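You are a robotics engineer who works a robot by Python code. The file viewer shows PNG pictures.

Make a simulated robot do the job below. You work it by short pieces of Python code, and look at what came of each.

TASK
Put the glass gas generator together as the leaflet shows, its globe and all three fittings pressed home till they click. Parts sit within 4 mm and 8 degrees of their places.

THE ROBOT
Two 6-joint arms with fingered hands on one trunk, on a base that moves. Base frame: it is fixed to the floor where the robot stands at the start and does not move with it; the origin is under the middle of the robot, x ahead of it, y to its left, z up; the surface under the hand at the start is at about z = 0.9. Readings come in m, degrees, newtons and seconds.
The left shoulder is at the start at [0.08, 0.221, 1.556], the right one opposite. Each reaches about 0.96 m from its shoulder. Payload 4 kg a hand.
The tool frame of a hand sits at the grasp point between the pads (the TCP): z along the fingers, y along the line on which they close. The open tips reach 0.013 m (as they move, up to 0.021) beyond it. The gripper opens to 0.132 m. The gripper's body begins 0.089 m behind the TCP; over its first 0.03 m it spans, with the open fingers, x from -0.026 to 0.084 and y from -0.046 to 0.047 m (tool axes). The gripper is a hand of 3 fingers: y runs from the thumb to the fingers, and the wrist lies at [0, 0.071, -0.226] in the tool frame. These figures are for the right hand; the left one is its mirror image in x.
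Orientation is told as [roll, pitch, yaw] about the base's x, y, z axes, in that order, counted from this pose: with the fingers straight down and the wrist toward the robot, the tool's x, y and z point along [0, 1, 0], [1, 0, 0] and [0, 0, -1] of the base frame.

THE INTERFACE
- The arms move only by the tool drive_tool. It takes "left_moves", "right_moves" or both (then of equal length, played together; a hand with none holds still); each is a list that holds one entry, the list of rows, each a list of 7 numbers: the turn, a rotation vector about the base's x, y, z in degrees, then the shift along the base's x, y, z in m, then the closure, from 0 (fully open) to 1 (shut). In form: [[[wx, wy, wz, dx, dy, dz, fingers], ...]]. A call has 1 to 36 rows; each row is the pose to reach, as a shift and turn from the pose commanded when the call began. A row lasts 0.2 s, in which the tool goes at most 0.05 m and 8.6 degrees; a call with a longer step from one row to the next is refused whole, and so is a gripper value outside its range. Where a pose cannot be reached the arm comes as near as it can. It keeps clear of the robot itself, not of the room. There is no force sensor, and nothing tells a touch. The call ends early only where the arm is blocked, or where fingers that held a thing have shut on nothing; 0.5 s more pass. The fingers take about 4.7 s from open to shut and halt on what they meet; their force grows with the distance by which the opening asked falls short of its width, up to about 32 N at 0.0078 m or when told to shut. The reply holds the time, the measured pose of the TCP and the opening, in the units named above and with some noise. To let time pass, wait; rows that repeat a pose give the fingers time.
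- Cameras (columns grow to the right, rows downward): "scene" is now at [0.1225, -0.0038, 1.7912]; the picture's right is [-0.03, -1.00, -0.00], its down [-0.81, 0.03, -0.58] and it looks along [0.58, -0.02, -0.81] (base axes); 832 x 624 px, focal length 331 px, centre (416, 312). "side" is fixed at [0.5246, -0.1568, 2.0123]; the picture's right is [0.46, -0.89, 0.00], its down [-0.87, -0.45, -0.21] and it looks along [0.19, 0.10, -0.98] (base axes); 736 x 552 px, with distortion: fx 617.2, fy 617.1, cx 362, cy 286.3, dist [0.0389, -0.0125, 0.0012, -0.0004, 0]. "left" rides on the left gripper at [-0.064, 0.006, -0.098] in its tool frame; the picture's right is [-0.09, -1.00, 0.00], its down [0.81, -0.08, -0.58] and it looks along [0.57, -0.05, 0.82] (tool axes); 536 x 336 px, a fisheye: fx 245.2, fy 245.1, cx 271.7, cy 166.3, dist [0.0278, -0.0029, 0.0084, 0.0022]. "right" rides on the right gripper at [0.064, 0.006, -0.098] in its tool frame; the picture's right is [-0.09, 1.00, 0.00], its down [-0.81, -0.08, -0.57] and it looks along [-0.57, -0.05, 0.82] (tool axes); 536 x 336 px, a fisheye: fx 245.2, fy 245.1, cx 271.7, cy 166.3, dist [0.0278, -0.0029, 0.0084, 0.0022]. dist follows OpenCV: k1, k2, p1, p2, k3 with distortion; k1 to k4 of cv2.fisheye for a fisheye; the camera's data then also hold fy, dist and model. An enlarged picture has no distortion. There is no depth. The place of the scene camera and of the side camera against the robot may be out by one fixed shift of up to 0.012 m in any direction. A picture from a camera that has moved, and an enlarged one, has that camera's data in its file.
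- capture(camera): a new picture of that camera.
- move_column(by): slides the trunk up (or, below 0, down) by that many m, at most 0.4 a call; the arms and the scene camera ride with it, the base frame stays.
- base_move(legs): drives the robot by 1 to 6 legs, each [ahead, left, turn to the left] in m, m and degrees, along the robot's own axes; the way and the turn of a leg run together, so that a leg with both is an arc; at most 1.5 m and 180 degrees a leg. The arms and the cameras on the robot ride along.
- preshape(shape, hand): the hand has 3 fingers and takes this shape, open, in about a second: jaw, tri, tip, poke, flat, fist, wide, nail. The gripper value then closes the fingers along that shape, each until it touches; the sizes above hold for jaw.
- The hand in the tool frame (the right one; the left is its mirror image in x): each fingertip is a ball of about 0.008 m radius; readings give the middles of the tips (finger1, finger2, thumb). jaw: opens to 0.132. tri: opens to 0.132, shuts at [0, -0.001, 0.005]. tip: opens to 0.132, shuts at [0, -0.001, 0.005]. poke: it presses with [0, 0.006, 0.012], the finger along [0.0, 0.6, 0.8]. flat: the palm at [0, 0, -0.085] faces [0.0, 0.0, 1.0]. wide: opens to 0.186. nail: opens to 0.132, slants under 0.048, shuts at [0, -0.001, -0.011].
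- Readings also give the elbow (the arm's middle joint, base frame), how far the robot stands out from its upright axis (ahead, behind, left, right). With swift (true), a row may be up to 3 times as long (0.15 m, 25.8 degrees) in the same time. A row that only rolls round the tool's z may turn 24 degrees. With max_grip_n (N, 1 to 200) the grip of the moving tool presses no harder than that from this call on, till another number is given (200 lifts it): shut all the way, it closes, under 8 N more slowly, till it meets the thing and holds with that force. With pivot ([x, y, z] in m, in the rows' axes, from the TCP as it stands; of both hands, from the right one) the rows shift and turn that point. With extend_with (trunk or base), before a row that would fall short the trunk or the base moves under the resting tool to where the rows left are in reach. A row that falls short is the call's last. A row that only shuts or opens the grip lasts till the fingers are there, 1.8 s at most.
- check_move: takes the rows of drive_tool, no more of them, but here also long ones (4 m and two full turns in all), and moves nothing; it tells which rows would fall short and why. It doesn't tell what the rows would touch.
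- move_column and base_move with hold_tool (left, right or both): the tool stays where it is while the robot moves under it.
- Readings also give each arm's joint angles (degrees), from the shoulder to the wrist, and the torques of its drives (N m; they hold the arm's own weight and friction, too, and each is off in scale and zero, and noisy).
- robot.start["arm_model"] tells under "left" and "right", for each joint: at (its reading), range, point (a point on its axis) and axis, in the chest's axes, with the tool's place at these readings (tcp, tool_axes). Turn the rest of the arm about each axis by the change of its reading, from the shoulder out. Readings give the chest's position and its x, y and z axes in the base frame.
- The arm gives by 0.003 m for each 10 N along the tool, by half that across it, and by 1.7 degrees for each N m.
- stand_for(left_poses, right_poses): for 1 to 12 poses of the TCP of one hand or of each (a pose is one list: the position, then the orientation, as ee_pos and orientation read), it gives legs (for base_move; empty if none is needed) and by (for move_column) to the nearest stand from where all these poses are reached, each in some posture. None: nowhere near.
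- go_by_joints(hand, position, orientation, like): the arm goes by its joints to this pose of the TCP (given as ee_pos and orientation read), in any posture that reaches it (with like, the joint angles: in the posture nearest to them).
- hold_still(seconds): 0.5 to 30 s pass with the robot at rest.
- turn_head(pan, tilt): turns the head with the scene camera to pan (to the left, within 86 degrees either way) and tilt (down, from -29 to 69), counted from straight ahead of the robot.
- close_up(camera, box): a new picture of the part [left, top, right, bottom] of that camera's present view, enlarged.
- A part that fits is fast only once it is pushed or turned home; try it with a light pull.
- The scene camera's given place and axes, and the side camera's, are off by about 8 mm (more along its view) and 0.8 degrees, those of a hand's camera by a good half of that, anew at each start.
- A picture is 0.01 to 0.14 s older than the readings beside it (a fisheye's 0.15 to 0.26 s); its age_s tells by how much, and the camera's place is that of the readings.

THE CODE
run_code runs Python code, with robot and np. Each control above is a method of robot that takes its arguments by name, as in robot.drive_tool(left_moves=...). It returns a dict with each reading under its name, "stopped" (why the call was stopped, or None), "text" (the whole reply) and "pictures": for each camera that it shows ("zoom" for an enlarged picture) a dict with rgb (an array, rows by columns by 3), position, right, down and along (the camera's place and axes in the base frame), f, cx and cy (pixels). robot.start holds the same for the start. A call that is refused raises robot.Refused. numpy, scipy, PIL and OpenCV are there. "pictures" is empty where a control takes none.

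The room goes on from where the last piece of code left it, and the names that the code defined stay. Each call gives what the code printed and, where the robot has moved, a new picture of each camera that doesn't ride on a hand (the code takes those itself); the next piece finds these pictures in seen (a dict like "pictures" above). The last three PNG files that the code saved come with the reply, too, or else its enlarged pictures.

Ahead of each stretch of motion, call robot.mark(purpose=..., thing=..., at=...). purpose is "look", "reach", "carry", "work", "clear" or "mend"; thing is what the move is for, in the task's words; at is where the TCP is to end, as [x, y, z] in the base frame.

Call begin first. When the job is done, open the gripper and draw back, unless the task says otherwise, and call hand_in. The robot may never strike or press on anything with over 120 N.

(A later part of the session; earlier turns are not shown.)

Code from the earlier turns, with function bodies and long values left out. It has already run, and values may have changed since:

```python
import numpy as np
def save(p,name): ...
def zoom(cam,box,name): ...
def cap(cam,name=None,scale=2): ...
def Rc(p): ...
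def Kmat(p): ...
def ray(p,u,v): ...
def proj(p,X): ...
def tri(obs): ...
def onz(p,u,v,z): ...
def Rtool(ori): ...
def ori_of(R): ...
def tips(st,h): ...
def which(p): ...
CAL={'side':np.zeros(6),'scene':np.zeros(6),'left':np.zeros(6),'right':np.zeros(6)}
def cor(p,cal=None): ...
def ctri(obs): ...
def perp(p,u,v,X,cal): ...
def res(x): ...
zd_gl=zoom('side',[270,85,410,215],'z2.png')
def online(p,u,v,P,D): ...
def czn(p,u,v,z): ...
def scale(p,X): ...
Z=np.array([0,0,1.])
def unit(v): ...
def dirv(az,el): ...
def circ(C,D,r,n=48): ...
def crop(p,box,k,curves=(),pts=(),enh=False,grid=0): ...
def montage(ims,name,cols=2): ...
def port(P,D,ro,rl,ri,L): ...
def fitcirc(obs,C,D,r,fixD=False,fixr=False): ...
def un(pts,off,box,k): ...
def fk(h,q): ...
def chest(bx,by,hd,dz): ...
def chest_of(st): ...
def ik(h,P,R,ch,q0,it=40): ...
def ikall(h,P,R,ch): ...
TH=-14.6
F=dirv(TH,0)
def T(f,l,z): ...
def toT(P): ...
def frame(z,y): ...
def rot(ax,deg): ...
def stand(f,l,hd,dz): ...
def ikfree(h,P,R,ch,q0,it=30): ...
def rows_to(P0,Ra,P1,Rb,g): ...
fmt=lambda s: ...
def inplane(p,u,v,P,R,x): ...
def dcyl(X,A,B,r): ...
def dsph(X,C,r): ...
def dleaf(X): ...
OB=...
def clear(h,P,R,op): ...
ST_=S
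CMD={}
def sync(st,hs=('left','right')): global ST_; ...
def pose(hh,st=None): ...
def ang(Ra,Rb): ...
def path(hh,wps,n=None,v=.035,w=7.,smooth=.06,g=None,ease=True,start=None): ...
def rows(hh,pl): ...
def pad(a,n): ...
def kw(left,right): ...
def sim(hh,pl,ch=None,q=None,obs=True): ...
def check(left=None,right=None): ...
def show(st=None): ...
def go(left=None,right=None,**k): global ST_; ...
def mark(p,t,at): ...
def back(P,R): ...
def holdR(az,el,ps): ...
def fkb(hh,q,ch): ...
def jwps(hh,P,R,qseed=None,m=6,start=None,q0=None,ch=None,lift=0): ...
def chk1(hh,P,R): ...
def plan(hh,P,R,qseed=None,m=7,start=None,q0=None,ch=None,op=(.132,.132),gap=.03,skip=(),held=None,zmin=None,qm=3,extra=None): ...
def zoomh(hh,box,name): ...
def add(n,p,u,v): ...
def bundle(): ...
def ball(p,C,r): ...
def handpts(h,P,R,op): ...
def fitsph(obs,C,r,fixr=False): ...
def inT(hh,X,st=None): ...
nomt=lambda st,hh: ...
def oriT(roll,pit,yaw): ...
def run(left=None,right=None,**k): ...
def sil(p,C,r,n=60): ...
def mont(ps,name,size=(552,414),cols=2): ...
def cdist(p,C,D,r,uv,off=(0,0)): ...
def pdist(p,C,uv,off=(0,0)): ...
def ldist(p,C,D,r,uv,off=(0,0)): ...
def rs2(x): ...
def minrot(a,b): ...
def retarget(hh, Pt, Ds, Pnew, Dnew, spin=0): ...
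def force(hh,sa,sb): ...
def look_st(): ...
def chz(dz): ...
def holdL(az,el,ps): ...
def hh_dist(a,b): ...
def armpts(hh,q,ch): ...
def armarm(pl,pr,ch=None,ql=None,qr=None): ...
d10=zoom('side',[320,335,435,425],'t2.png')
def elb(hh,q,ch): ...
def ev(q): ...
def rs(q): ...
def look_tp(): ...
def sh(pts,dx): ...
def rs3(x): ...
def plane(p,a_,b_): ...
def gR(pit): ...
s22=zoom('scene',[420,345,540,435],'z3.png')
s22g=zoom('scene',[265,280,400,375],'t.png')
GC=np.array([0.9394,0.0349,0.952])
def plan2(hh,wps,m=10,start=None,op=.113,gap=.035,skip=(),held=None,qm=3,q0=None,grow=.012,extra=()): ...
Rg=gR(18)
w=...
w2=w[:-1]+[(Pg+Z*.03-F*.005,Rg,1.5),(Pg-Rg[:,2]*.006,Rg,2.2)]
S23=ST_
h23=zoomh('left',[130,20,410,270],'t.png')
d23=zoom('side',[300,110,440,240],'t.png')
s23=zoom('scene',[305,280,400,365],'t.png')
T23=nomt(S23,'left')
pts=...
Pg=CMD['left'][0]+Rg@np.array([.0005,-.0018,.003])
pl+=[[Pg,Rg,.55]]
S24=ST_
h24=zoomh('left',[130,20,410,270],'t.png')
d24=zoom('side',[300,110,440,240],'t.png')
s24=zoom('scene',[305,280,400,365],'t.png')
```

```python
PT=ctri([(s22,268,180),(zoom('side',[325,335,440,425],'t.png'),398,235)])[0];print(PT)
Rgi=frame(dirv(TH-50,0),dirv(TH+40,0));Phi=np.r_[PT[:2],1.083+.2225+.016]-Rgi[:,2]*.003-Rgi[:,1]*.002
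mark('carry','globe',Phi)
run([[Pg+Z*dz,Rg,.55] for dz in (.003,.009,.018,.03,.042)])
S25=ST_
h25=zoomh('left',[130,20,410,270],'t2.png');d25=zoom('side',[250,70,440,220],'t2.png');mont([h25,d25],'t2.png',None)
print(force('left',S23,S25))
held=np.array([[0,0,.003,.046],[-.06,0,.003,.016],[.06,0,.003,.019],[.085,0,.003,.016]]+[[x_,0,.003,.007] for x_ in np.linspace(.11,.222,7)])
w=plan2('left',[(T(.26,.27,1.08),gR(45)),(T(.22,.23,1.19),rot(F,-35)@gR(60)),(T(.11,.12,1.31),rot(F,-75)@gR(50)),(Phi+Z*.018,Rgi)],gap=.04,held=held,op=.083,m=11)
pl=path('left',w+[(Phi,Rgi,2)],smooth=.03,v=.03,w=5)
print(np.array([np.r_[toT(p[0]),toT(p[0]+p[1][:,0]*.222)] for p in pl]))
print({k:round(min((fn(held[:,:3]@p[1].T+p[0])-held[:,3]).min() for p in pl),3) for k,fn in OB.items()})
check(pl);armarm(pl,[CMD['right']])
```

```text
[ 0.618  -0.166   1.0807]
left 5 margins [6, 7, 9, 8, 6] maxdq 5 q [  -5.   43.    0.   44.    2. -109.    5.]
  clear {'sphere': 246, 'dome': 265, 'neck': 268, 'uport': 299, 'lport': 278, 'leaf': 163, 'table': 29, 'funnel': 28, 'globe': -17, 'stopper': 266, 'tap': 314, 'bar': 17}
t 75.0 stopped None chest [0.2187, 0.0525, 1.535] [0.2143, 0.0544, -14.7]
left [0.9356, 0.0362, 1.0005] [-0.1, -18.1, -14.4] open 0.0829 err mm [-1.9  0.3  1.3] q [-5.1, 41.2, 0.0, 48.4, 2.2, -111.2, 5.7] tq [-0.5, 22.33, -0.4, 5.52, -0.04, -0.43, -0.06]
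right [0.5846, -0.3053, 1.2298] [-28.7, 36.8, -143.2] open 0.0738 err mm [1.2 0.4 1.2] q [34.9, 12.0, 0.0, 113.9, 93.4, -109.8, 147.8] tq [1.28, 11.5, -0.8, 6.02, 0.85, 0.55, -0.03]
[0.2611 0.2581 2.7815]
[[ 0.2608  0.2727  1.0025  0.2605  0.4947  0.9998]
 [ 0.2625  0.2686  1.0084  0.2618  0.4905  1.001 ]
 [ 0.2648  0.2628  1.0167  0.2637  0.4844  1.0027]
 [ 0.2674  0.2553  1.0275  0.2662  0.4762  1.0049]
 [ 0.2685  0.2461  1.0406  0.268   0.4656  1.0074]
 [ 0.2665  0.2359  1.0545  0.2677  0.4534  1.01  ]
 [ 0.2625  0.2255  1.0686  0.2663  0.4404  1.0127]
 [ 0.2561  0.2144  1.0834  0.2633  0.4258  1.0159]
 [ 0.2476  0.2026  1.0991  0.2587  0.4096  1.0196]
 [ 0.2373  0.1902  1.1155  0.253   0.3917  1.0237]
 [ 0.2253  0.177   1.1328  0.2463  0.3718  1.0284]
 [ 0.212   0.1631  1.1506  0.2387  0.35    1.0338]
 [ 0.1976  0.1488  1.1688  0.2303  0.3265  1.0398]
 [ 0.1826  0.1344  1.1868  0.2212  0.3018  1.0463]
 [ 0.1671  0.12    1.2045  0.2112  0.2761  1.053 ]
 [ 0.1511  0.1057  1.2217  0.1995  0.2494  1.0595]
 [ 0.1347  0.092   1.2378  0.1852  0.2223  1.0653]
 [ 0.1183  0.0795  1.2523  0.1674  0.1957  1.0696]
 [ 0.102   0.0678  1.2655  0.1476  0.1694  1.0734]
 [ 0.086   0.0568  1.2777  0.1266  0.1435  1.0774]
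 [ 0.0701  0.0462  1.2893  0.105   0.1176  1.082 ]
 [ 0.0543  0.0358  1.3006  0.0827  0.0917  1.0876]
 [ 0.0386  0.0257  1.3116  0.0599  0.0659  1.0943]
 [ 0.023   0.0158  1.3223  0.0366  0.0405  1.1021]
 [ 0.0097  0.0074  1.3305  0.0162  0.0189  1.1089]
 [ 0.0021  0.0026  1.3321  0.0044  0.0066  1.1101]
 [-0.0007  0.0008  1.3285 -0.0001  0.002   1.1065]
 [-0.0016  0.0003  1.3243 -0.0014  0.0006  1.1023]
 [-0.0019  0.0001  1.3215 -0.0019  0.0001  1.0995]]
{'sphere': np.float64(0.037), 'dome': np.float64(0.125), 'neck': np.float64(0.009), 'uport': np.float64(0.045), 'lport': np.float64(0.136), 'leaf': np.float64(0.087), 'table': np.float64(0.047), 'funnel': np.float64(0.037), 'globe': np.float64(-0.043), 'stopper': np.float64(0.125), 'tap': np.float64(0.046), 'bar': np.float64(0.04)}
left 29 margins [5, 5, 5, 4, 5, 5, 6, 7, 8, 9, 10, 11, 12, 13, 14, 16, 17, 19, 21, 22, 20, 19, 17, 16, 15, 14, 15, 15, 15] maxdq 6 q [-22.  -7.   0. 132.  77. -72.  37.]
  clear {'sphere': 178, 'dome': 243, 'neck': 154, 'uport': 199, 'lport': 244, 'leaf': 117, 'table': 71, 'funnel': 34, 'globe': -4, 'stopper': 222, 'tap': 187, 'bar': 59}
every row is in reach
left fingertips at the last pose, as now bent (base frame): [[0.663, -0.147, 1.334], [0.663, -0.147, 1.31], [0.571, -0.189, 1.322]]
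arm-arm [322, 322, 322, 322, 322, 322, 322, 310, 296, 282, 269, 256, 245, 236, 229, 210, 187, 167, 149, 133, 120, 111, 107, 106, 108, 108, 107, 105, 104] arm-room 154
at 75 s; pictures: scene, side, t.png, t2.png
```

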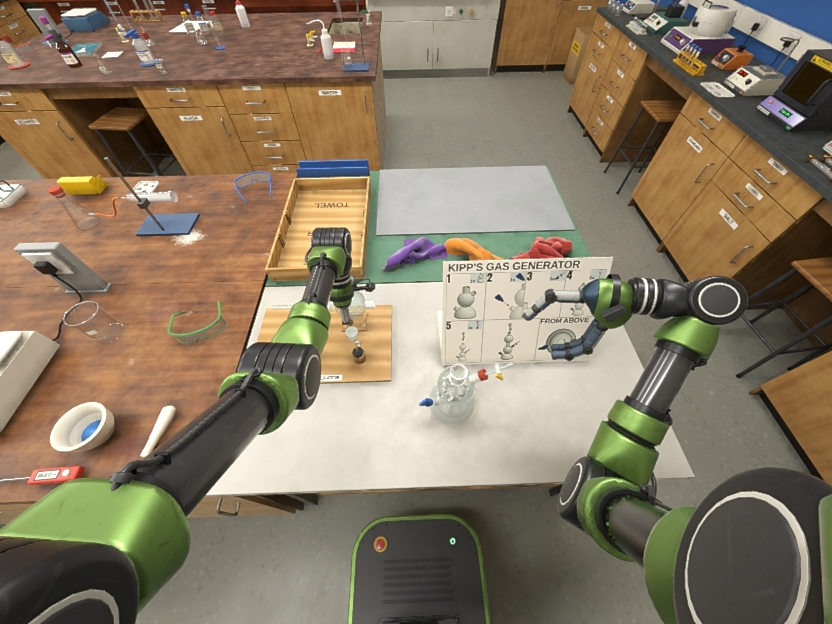

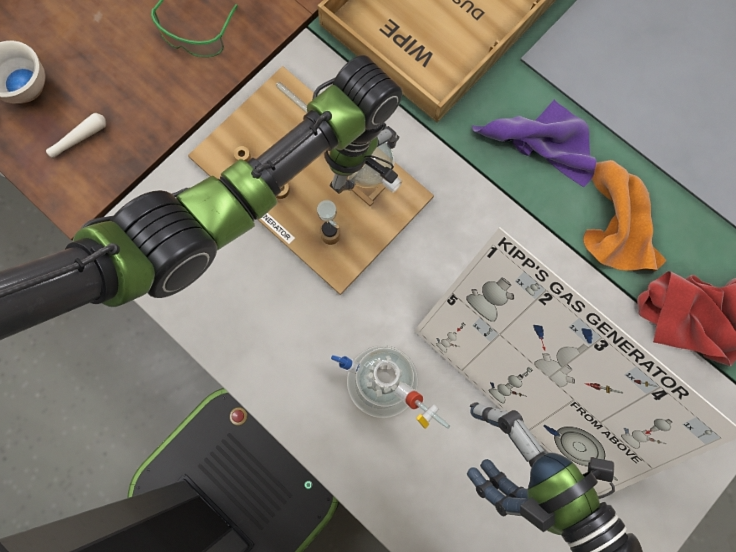

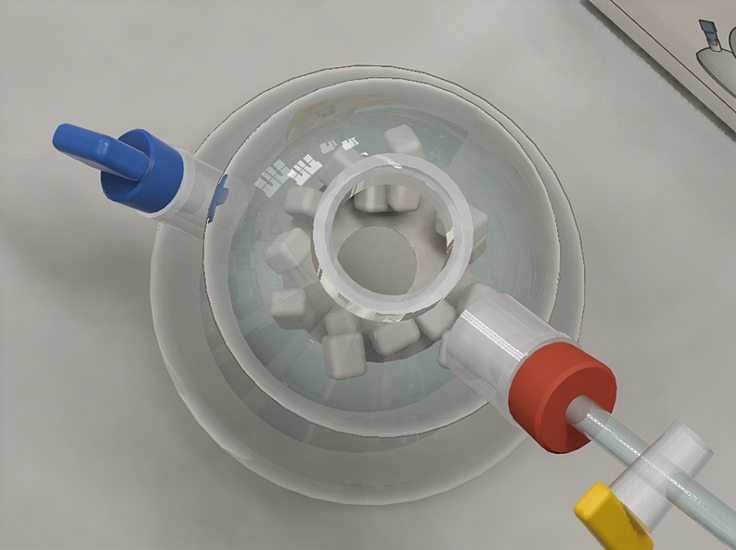

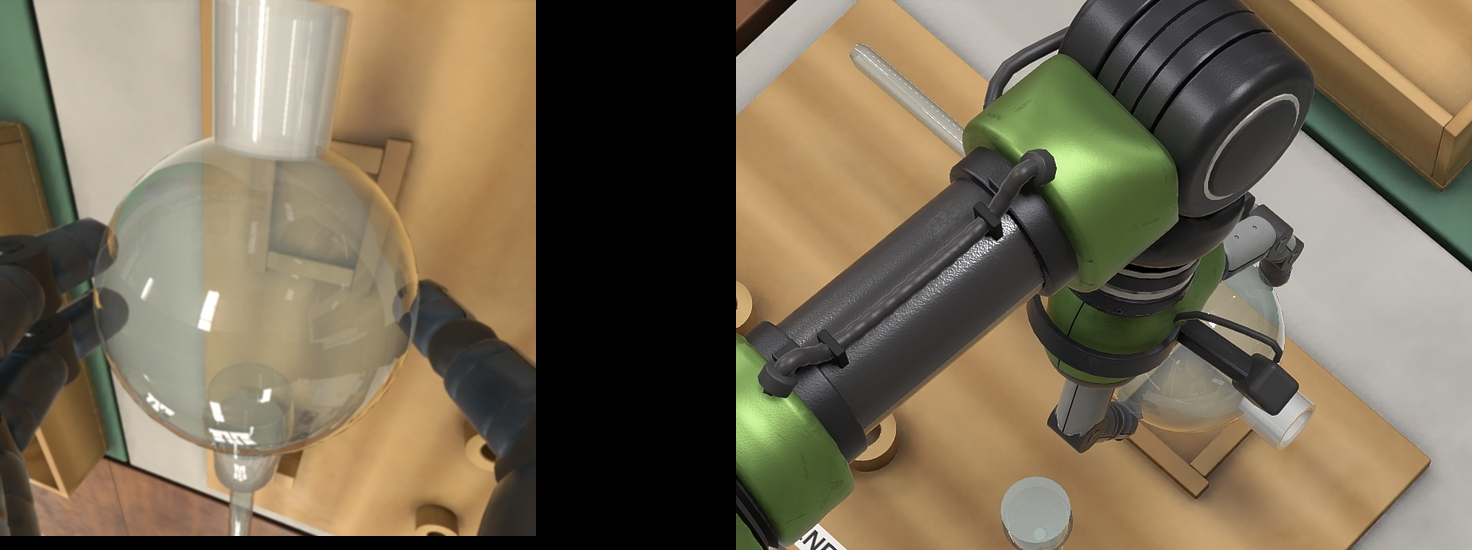

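```python
OB.pop('globe');OB.pop('bar')
add_=[0,0,.003,.008,.014,.02,.024,.024,.02,.012,0]
w2=[(p[0]+Z*a_,p[1]) for p,a_ in zip(w,add_)]
pl=path('left',w2+[(Phi,Rgi,2)],smooth=.03,v=.03,w=5)
print({k:round(min((fn(held[:,:3]@p[1].T+p[0])-held[:,3]).min() for p in pl),3) for k,fn in OB.items()})
run(pl)
S26=ST_
h26=zoomh('left',[130,20,410,330],'t.png');h26r=cap('right','z1.png');h26r['cam']='right'
s26=zoom('scene',[420,290,560,420],'t.png');d26=zoom('side',[325,300,465,425],'t.png')
mont([s26,d26],'z2.png',None);crop(h26,(0,0,536,536),1.5).save('t.png')
```

```text
{'sphere': np.float64(0.037), 'dome': np.float64(0.125), 'neck': np.float64(0.009), 'uport': np.float64(0.045), 'lport': np.float64(0.136), 'leaf': np.float64(0.09), 'table': np.float64(0.047), 'funnel': np.float64(0.049), 'stopper': np.float64(0.129), 'tap': np.float64(0.046)}
left 29 margins [5, 5, 5, 4, 5, 5, 6, 7, 8, 8, 9, 10, 11, 11, 12, 13, 15, 17, 19, 21, 19, 17, 16, 15, 14, 14, 15, 15, 15] maxdq 6 q [-22.  -7.   0. 132.  77. -72.  37.]
  clear {'sphere': 193, 'dome': 251, 'neck': 172, 'uport': 218, 'lport': 253, 'leaf': 122, 'table': 71, 'funnel': 34, 'stopper': 231, 'tap': 204}
t 81.2 stopped None chest [0.2168, 0.0517, 1.5371] [0.2143, 0.0544, -14.7]
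left [0.6126, -0.1645, 1.3231] [-89.8, 0.1, 25.4] open 0.0828 err mm [-2.4 -0.3  1.6] q [-22.6, -7.6, 0.0, 132.5, 76.5, -71.6, 37.2] tq [-0.68, 6.98, -0.78, 5.35, 0.79, 0.65, -0.37]
right [0.5844, -0.3055, 1.2298] [-28.7, 36.8, -143.2] open 0.0738 err mm [1.  0.2 1.2] q [34.8, 12.2, 0.0, 113.6, 93.2, -109.8, 147.7] tq [1.28, 11.17, -0.86, 6.22, 0.86, 0.55, 0.01]
at 81 s; pictures: scene, side, z1.png, z2.png, t.png
```

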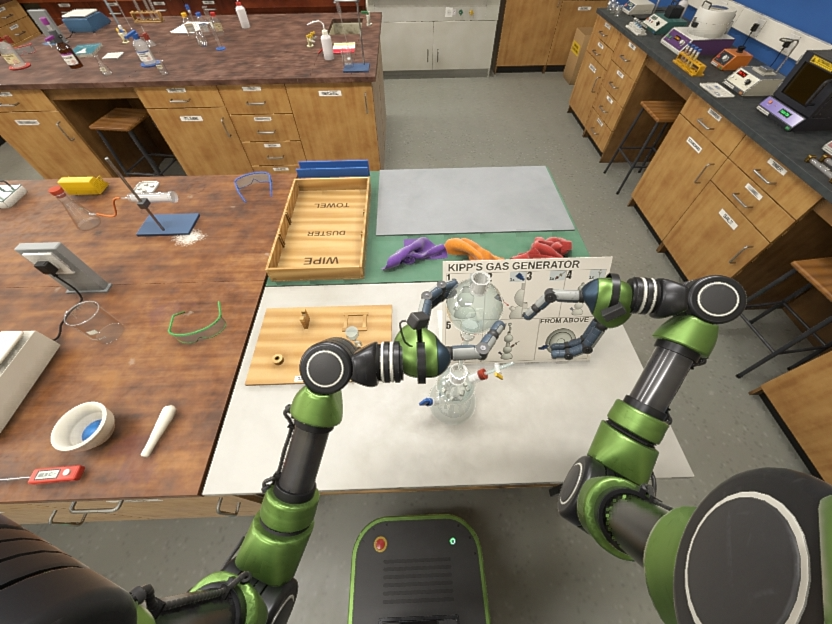

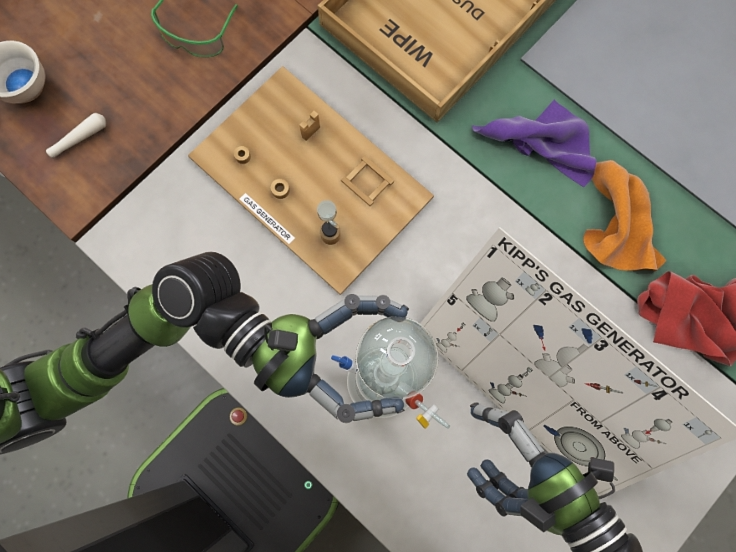

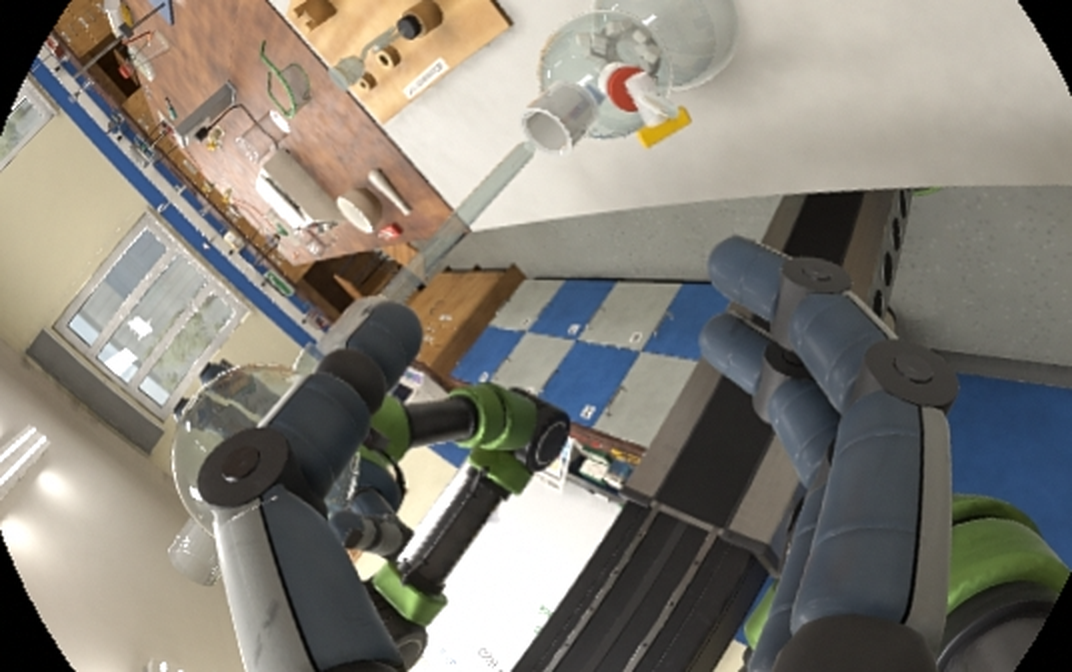

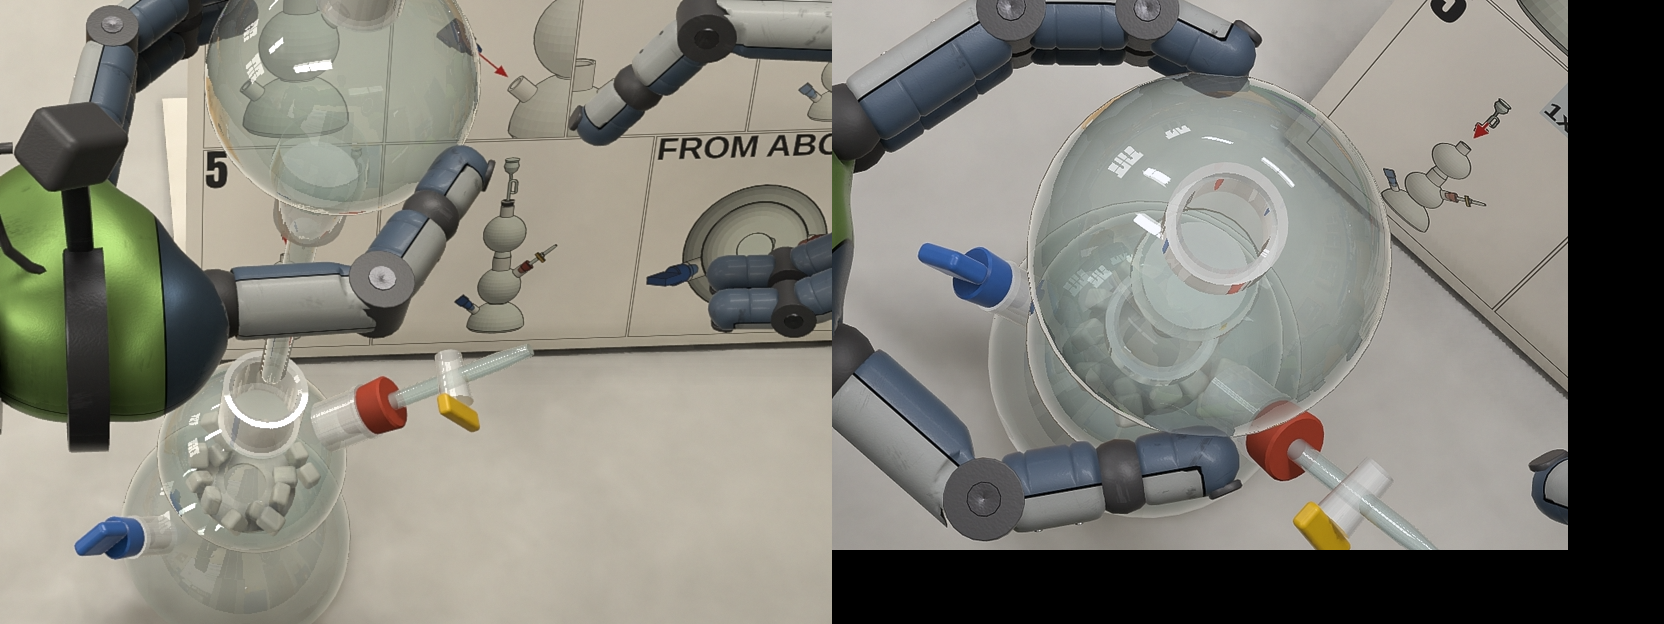

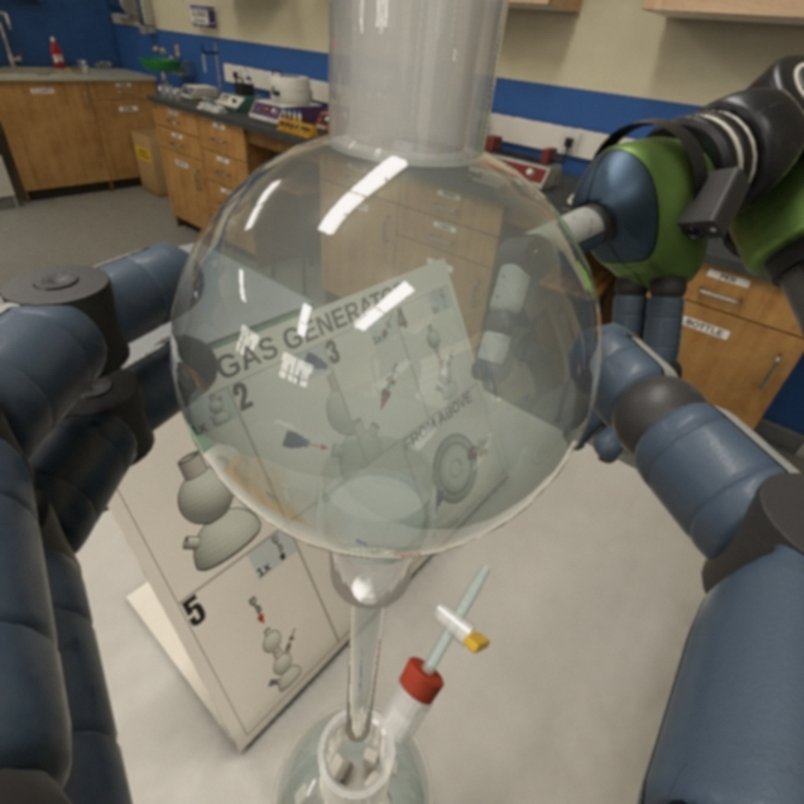

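```python
a26=zoomh('left',[230,265,290,320],'t.png');b26=zoomh('right',[235,35,305,100],'t.png');c26=zoom('scene',[435,350,485,390],'t.png');e26=zoom('scene',[435,260,525,350],'t.png')
mont([a26,b26],'t.png',None);mont([c26,e26],'z2.png',None)
```

```text
at 81 s; pictures: t.png, z2.png
```

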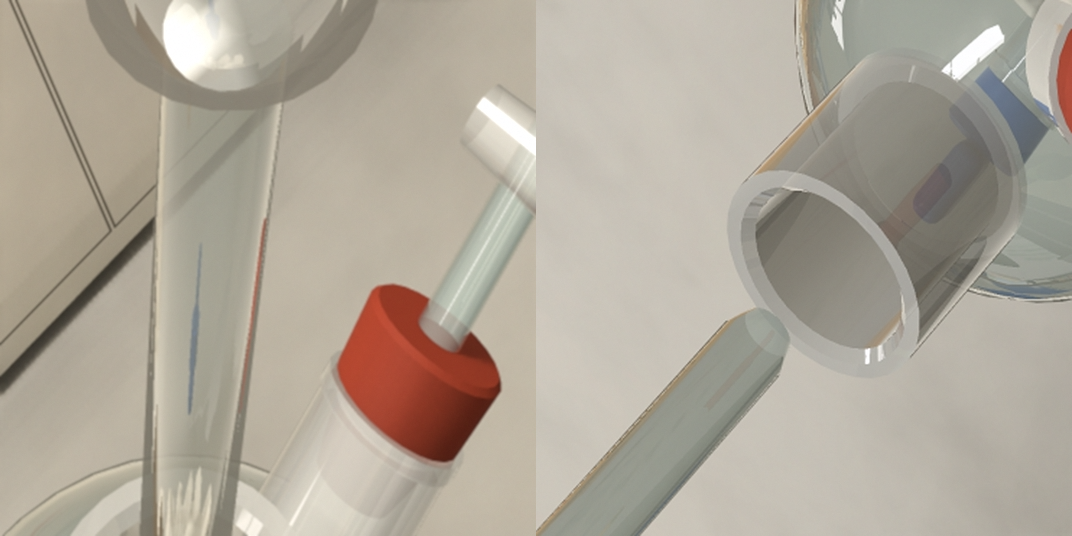

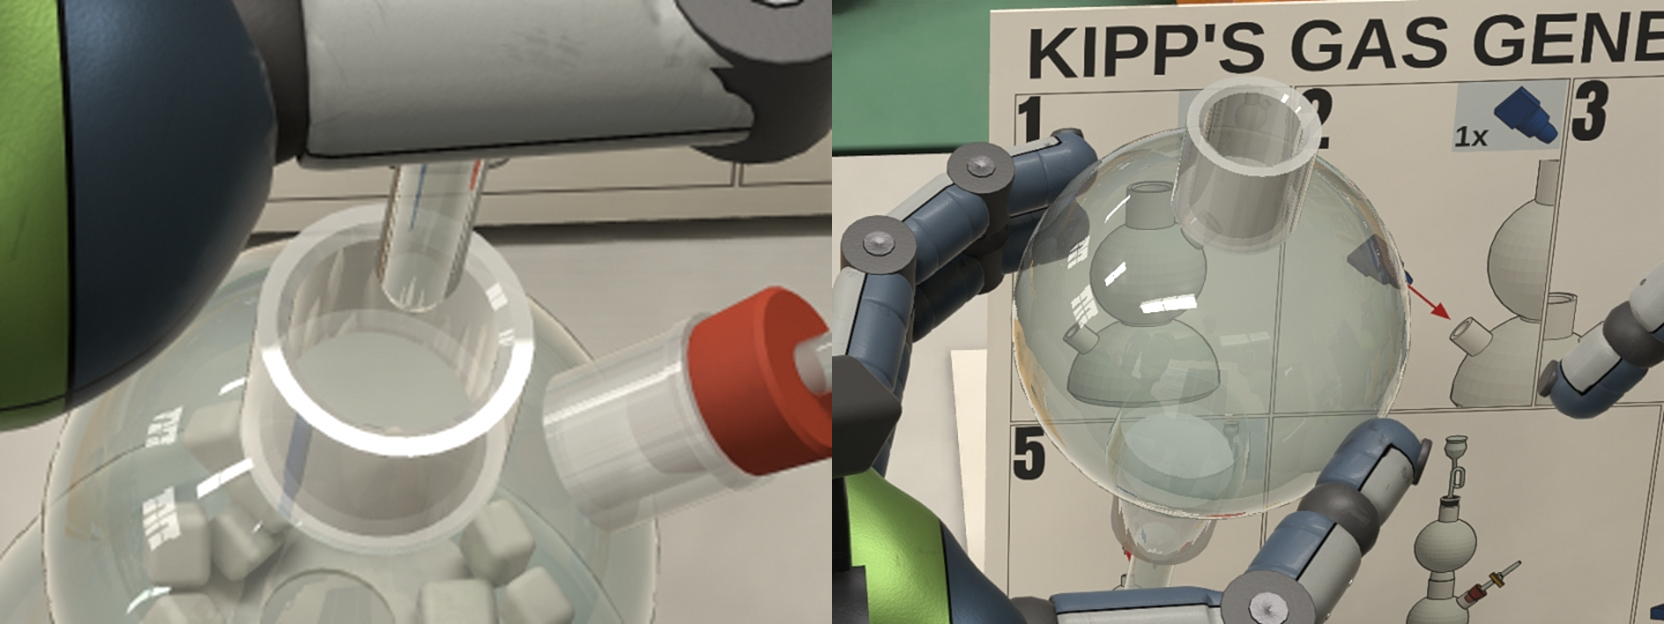

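```python
nk=ctri([(b26,287,274),(c26,396,330)]);tp=ctri([(b26,231,332),(c26,418,285)]);print(nk,tp,(tp[0]-nk[0])*1000)
nk2=ctri([(d26,331,332),(c26,396,330)]);print(nk2)
gm=ctri([(e26,422,126),(d26,394,223)]);gc=ctri([(e26,380,320),(d26,378,256)]);print(gm,gc)
print(ctri([(e26,422,126),(d26,394,223),(h26r,190/2,565/2)]))
print(inT('left',gm[0]),inT('left',gc[0]),inT('left',tp[0]))
N=np.array([plane(b26,(231,332),(25,562)),plane(a26,(222,110),(187,530)),plane(c26,(418,285),(440,165))]);vt=np.linalg.svd(N)[2];print(vt[2],N@Z)
print(unit(gm[0]-tp[0]),np.linalg.norm(gm[0]-tp[0]))
```

```text
(array([ 0.6178, -0.1645,  1.0852]), [0.0015, 0.0015]) (array([ 0.6175, -0.1656,  1.1014]), [0.0023, 0.0023]) [-0.3559 -1.0396 16.1845]
(array([ 0.615 , -0.1655,  1.0863]), [0.0014, 0.0014])
(array([ 0.6163, -0.1676,  1.3932]), [0.0001, 0.0001]) (array([ 0.6161, -0.168 ,  1.3252]), [0.0, 0.0])
(array([ 0.6171, -0.1679,  1.3929]), [0.0006, 0.0008, 0.0012])
[-0.0701  0.0019  0.0042] [-0.0021  0.0016  0.0047] [0.2217 0.0043 0.0038]
[-0.0064  0.0226  0.9997] [ 0.0051 -0.0022  0.0169]
[-0.0039 -0.0072  1.    ] 0.2918262075266961
at 81 s; pictures: none, as the robot has not moved
```

```python
Dg=unit(gm[0]-tp[0]);Pc_=tp[0]+Dg*.124
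Pa,Ra=retarget('left',Pc_,Dg,nk[0]+Z*.005,Z)
mark('carry','globe',Pa-Z*.045)
run(path('left',[(Pa+Z*.115,Ra),(Pa,Ra)],v=.017))
S27=ST_
def look_gl():
    a=zoomh('left',[210,190,320,290],'t.png');b=zoomh('right',[215,25,315,120],'t.png');c=zoom('scene',[425,320,505,400],'t.png');d=zoom('side',[335,320,445,420],'t.png')
    mont([a,b],'t.png',None);mont([c,d],'z2.png',None);return a,b,c,d
L27=look_gl();print(force('left',S26,S27))
```

```text
left 11 margins [16, 18, 20, 21, 23, 25, 27, 29, 31, 33, 34] maxdq 3 q [-22. -13.   0. 113.  87. -69.  11.]
  clear {'sphere': 115, 'dome': 200, 'neck': 85, 'uport': 117, 'lport': 196, 'leaf': 193, 'table': 228, 'funnel': 200, 'stopper': 166, 'tap': 89}
t 84.1 stopped None chest [0.2167, 0.0518, 1.5371] [0.2143, 0.0544, -14.7]
left [0.6161, -0.1623, 1.1868] [-90.1, 0.4, 25.4] open 0.0828 err mm [-0.1 -0.8  0.5] q [-22.1, -13.7, 0.0, 114.0, 86.2, -68.2, 11.1] tq [-0.04, 6.73, -0.96, 5.78, 0.97, 0.06, -0.41]
right [0.5844, -0.3055, 1.2298] [-28.7, 36.8, -143.2] open 0.0738 err mm [1.  0.2 1.2] q [34.8, 12.2, 0.0, 113.6, 93.2, -109.7, 147.7] tq [1.32, 11.32, -0.8, 6.02, 0.85, 0.55, -0.01]
[-2.9066  4.1956  0.5812]
at 84 s; pictures: scene, side, t.png, z2.png
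```

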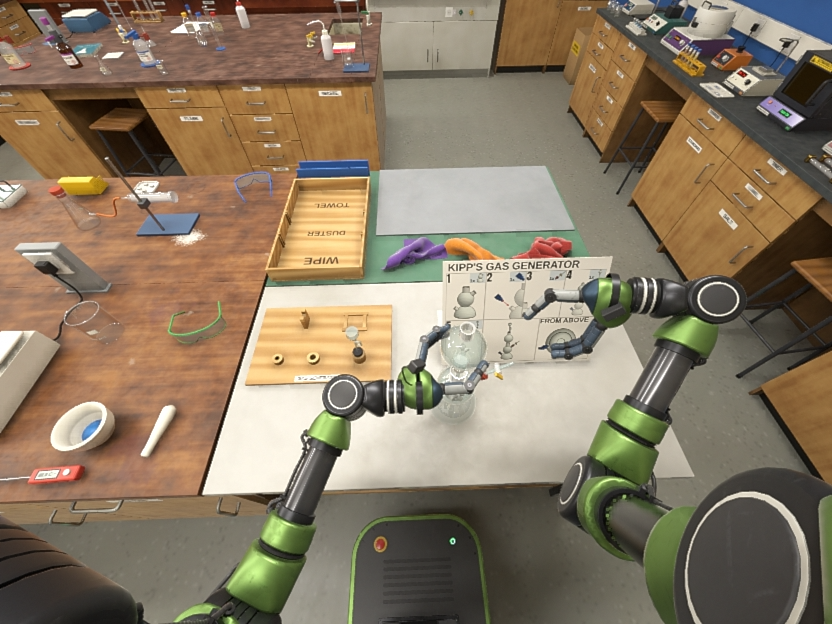

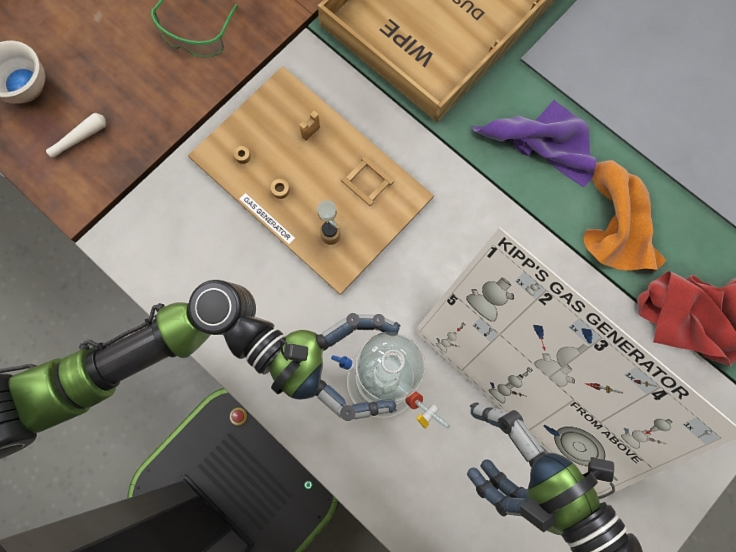

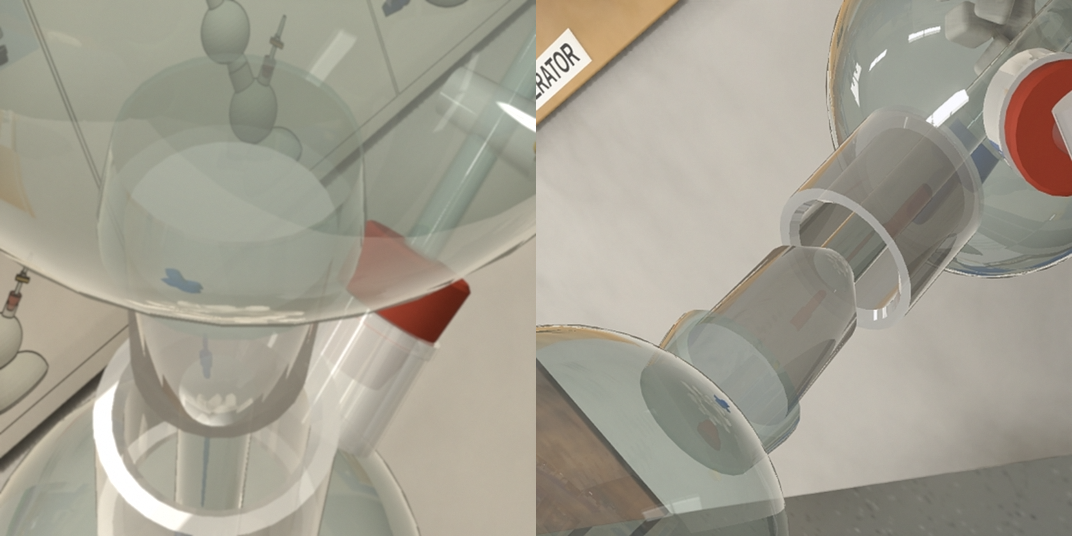

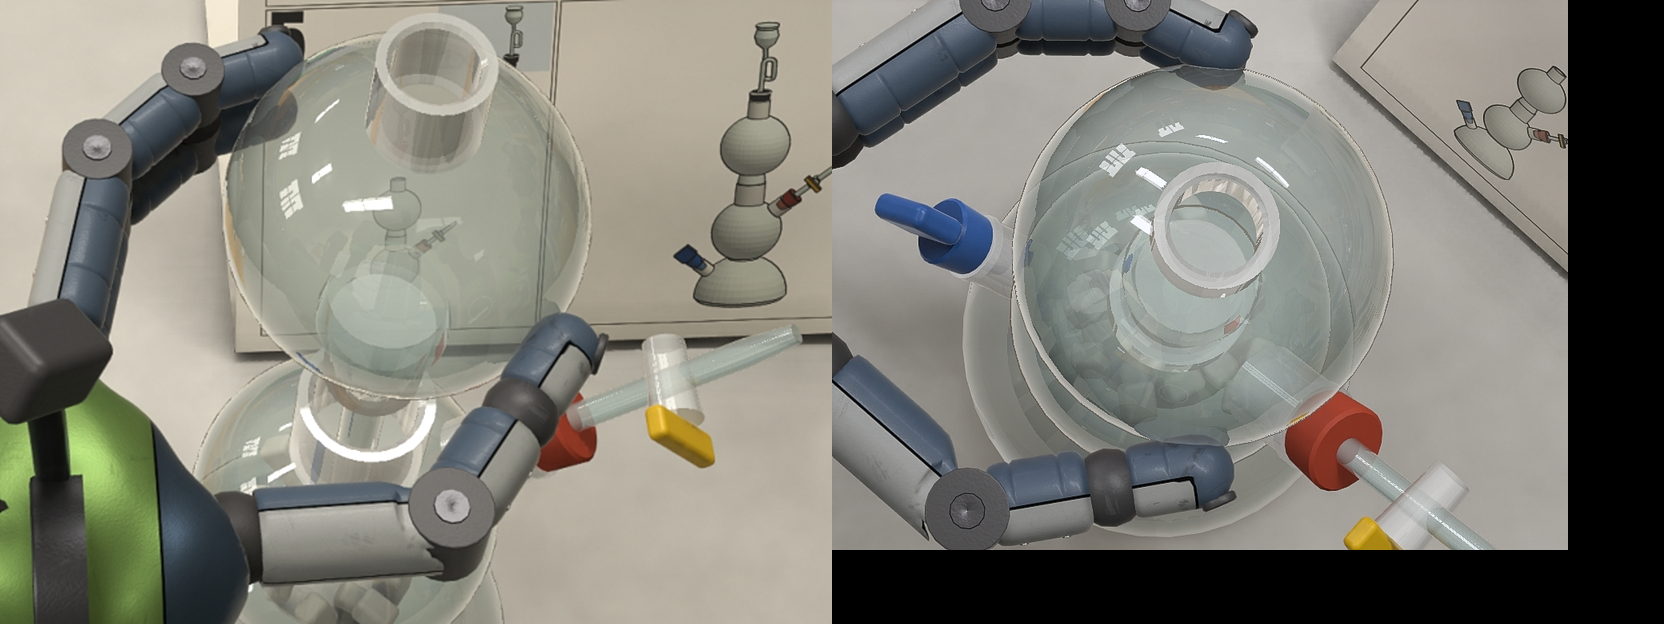

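```python
a_,b_,c_,d_=L27
gm=ctri([(c_,437,64),(d_,384,226)]);gc=ctri([(c_,408,215),(d_,371,257)]);print(gm,gc)
nkk=ctri([(c_,367,399),(zoom('side',[325,335,440,425],'t.png') and d26,331,332)]);print(nkk,czn(d10,393,233,1.084))
for nm,o in [('neck',[(a_,216,437),(b_,310,258)]),('cone tip',[(a_,214,422),(b_,297,268)]),('collar',[(a_,229,219),(b_,203,368)])]: print(nm,ctri(o))
n0=ctri([(a_,216,437),(b_,310,258)])[0]
for p,uvn,uv in [(b_,(310,258),(297,268)),(b_,(310,258),(203,368)),(a_,(216,437),(229,219)),(a_,(216,437),(213,470)),(c_,(367,399),(382,323)),(c_,(367,399),(437,64))]:
    o,d=ray(cor(p),*uvn);n=unit(np.cross(d,Z));dist=np.linalg.norm((n0-o)[:2]);d2=ray(cor(p),*uv)[1];print(which(p),n,1000*dist*(d2@n)/np.linalg.norm(d2[:2]))
```

```text
(array([ 0.6184, -0.1653,  1.2569]), [0.0, 0.0]) (array([ 0.618 , -0.166 ,  1.1871]), [0.0001, 0.0001])
(array([ 0.615 , -0.1655,  1.0862]), [0.0013, 0.0013]) [ 0.6138 -0.1585  1.084 ]
neck (array([ 0.6182, -0.1591,  1.0813]), [0.0008, 0.0008])
cone tip (array([ 0.6188, -0.1587,  1.0859]), [0.0009, 0.0009])
collar (array([ 0.6204, -0.1634,  1.1279]), [0.0001, 0.0001])
right [ 0.9999  0.014  -0.    ] 0.7013887450881976
right [ 0.9999  0.014  -0.    ] 1.2521378652559836
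left [-0.9149 -0.4037  0.    ] -1.0756813030818848
left [-0.9149 -0.4037  0.    ] 0.0354530401099177
scene [-0.5312 -0.8472  0.    ] -0.41173451442971815
scene [-0.5312 -0.8472  0.    ] -0.6932124017150849
at 84 s; pictures: t.png
```

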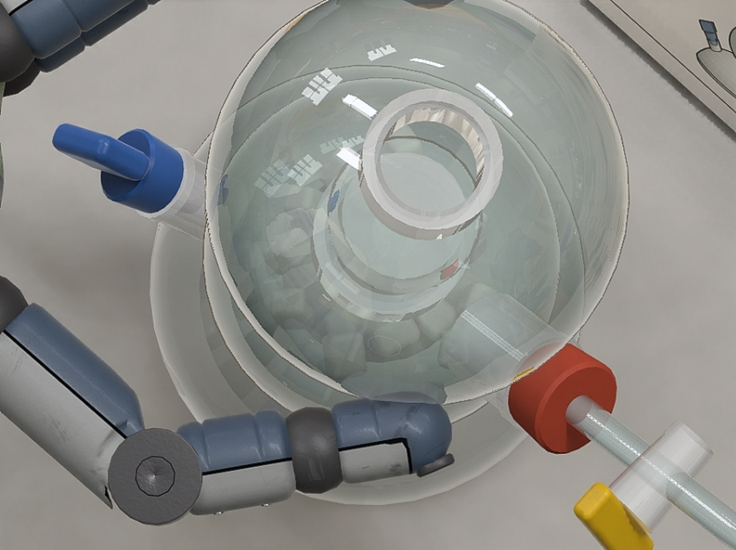

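```python
P0=CMD['left'][0]+[-.0008,0,0];Ra=CMD['left'][1]
mark('work','globe',P0-Z*.0495)
run([[P0-Z*d_/1000,Ra,.55] for d_ in (2,7,13,20,27,33,38,42,44.5,46.5,48,49.5,49.5)])
S28=ST_
print('F',force('left',S27,S28),'moved',pose('left',S27)[0]-pose('left')[0])
L28=look_gl()
```

```text
left 13 margins [34, 35, 36, 37, 38, 39, 40, 41, 41, 42, 42, 42, 42] maxdq 1 q [-22. -13.   0. 105.  90. -68.   2.]
  clear {'sphere': 67, 'dome': 152, 'neck': 37, 'uport': 70, 'lport': 147, 'leaf': 170, 'table': 178, 'funnel': 178, 'stopper': 118, 'tap': 52}
t 86.8 stopped None chest [0.2152, 0.0523, 1.5362] [0.2144, 0.0544, -14.7]
left [0.6145, -0.1625, 1.1432] [-90.5, 0.2, 25.5] open 0.0827 err mm [-0.9 -1.   6.4] q [-22.2, -13.9, 0.0, 106.4, 89.6, -67.7, 2.3] tq [-0.62, 0.66, -0.05, 0.27, -0.72, -0.63, 0.64]
right [0.584, -0.3052, 1.2299] [-28.7, 36.9, -143.2] open 0.0738 err mm [0.6 0.5 1.3] q [34.7, 12.2, 0.0, 113.5, 93.2, -109.7, 147.6] tq [1.18, 11.68, -0.66, 5.74, 0.84, 0.56, -0.01]
F [ -2.7163   1.5788 -10.8964] moved [0.0016 0.0002 0.0436]
at 87 s; pictures: scene, side, t.png, z2.png
```

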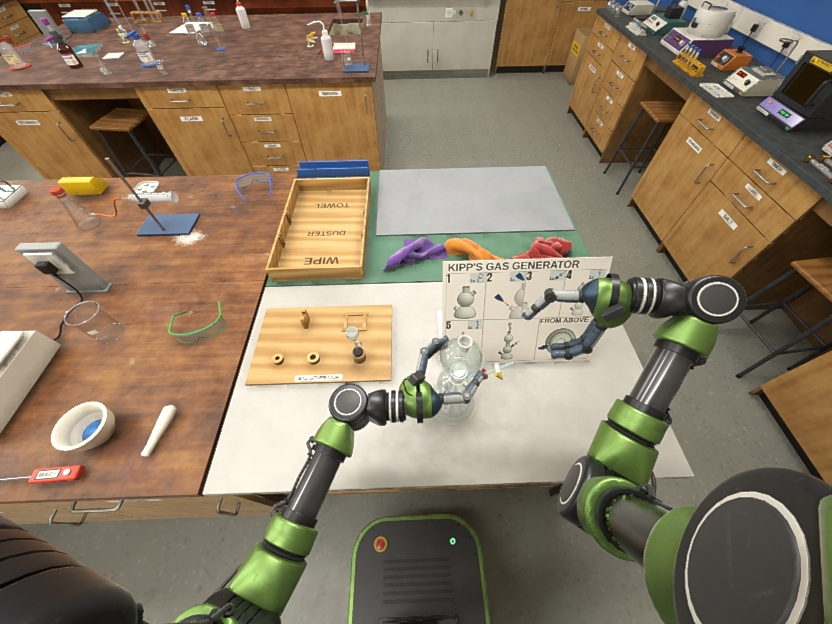

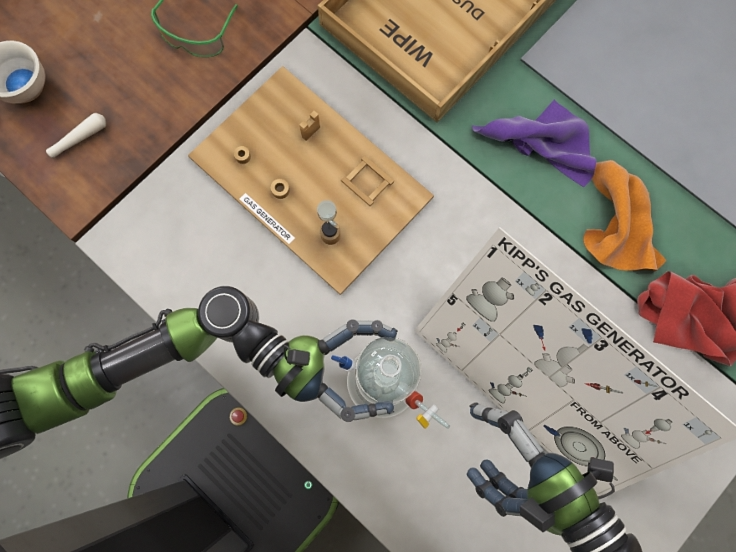

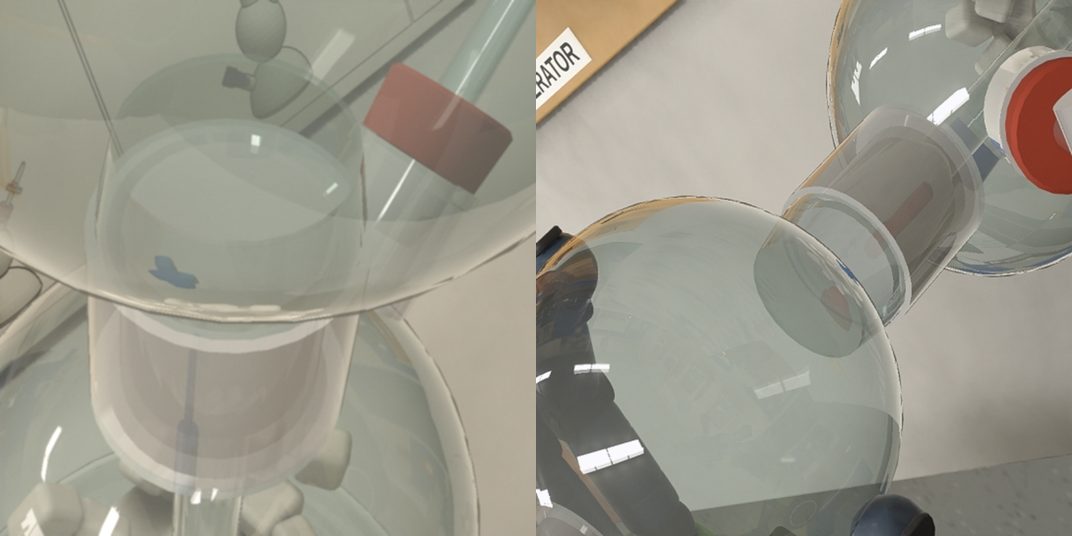

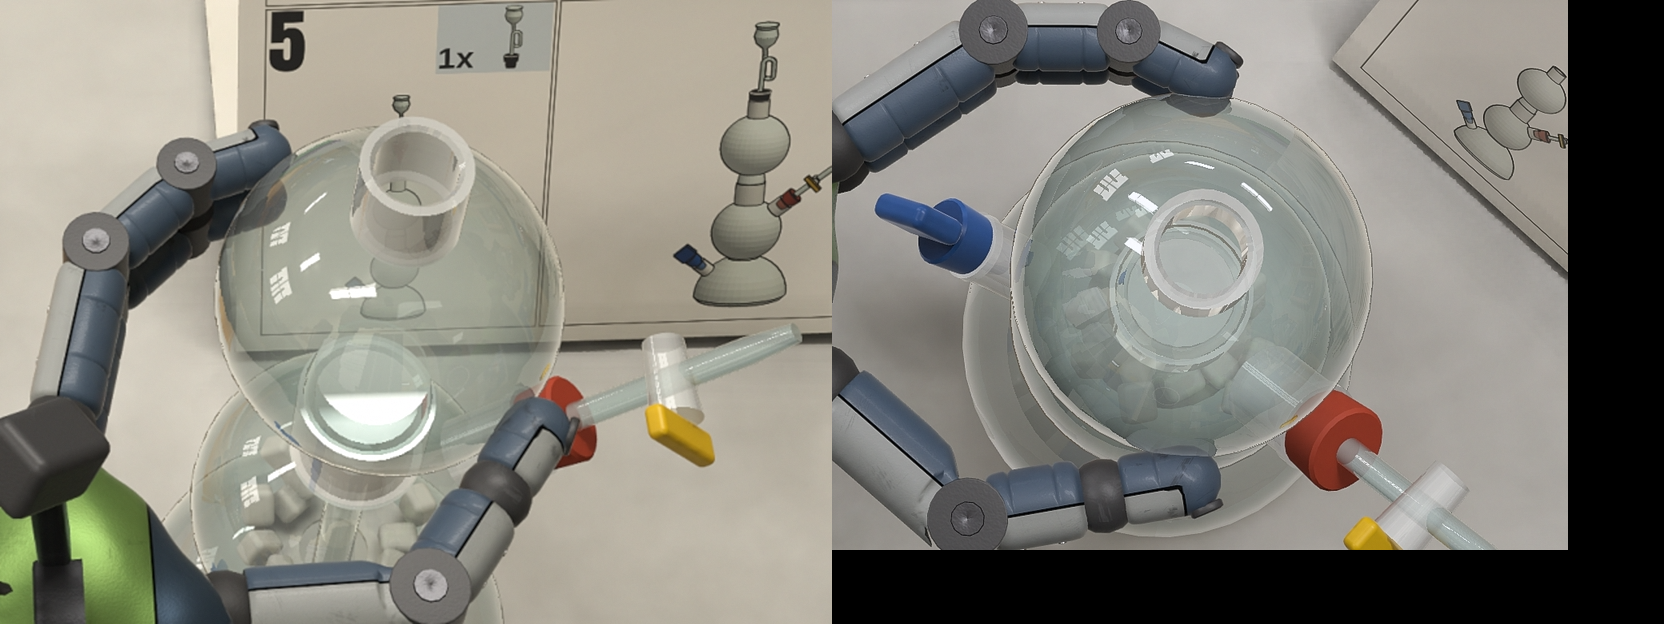

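```python
j0=zoomh('right',[245,40,300,90],'t.png')
mark('work','globe',P0-Z*.052)
run([[P0-Z*d_/1000,Ra,.55] for d_ in (51,52)])
S29=ST_;print('F',force('left',S27,S29),'moved',pose('left',S27)[0]-pose('left')[0])
j1=zoomh('right',[245,40,300,90],'t.png')
mark('work','globe',P0-Z*.0405)
run([[P0-Z*d_/1000,Ra,.55] for d_ in (49,46,43.5,42,40.5)])
S30=ST_;print('F',force('left',S27,S30),'moved',pose('left',S27)[0]-pose('left')[0])
j2=zoomh('right',[245,40,300,90],'t.png')
L30=look_gl();mont([j0,j1,j2],'z3.png',None,3)
```

```text
left 2 margins [42, 42] maxdq 2 q [-22. -13.   0. 104.  90. -68.   1.]
  clear {'sphere': 64, 'dome': 149, 'neck': 35, 'uport': 68, 'lport': 144, 'leaf': 169, 'table': 176, 'funnel': 177, 'stopper': 115, 'tap': 51}
t 87.4 stopped None chest [0.2148, 0.0525, 1.5362] [0.2143, 0.0544, -14.7]
left [0.6145, -0.1625, 1.143] [-90.8, 0.2, 25.5] open 0.0827 err mm [-0.9 -1.   8.7] q [-22.2, -13.8, 0.0, 106.2, 89.8, -67.8, 2.0] tq [-0.85, -1.08, -0.71, -1.77, -1.46, -0.58, 0.99]
right [0.5839, -0.3051, 1.23] [-28.5, 36.8, -143.2] open 0.0738 err mm [0.5 0.6 1.4] q [34.7, 12.2, 0.0, 113.5, 93.2, -109.7, 147.6] tq [1.32, 11.73, -0.75, 5.81, 0.83, 0.55, 0.0]
F [ -2.3177   0.6374 -14.995 ] moved [0.0016 0.0002 0.0438]
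left 5 margins [42, 42, 41, 41, 41] maxdq 1 q [-22. -13.   0. 106.  89. -68.   3.]
  clear {'sphere': 67, 'dome': 152, 'neck': 38, 'uport': 71, 'lport': 147, 'leaf': 170, 'table': 179, 'funnel': 178, 'stopper': 118, 'tap': 53}
t 89.6 stopped None chest [0.2171, 0.0516, 1.536] [0.2143, 0.0544, -14.7]
left [0.6147, -0.1618, 1.1456] [-90.1, 0.4, 25.3] open 0.0827 err mm [-0.7 -0.3 -0.2] q [-22.2, -14.0, 0.0, 107.4, 89.0, -67.9, 3.7] tq [0.24, 6.66, -0.54, 5.76, 1.11, -0.08, -0.51]
right [0.5842, -0.3054, 1.23] [-28.7, 36.8, -143.2] open 0.0738 err mm [0.8 0.3 1.4] q [34.8, 12.2, 0.0, 113.6, 93.2, -109.7, 147.7] tq [1.27, 11.25, -0.72, 6.02, 0.82, 0.6, -0.03]
F [-0.8317  1.828   0.7809] moved [ 0.0014 -0.0005  0.0412]
at 90 s; pictures: scene, side, t.png, z2.png, z3.png
```

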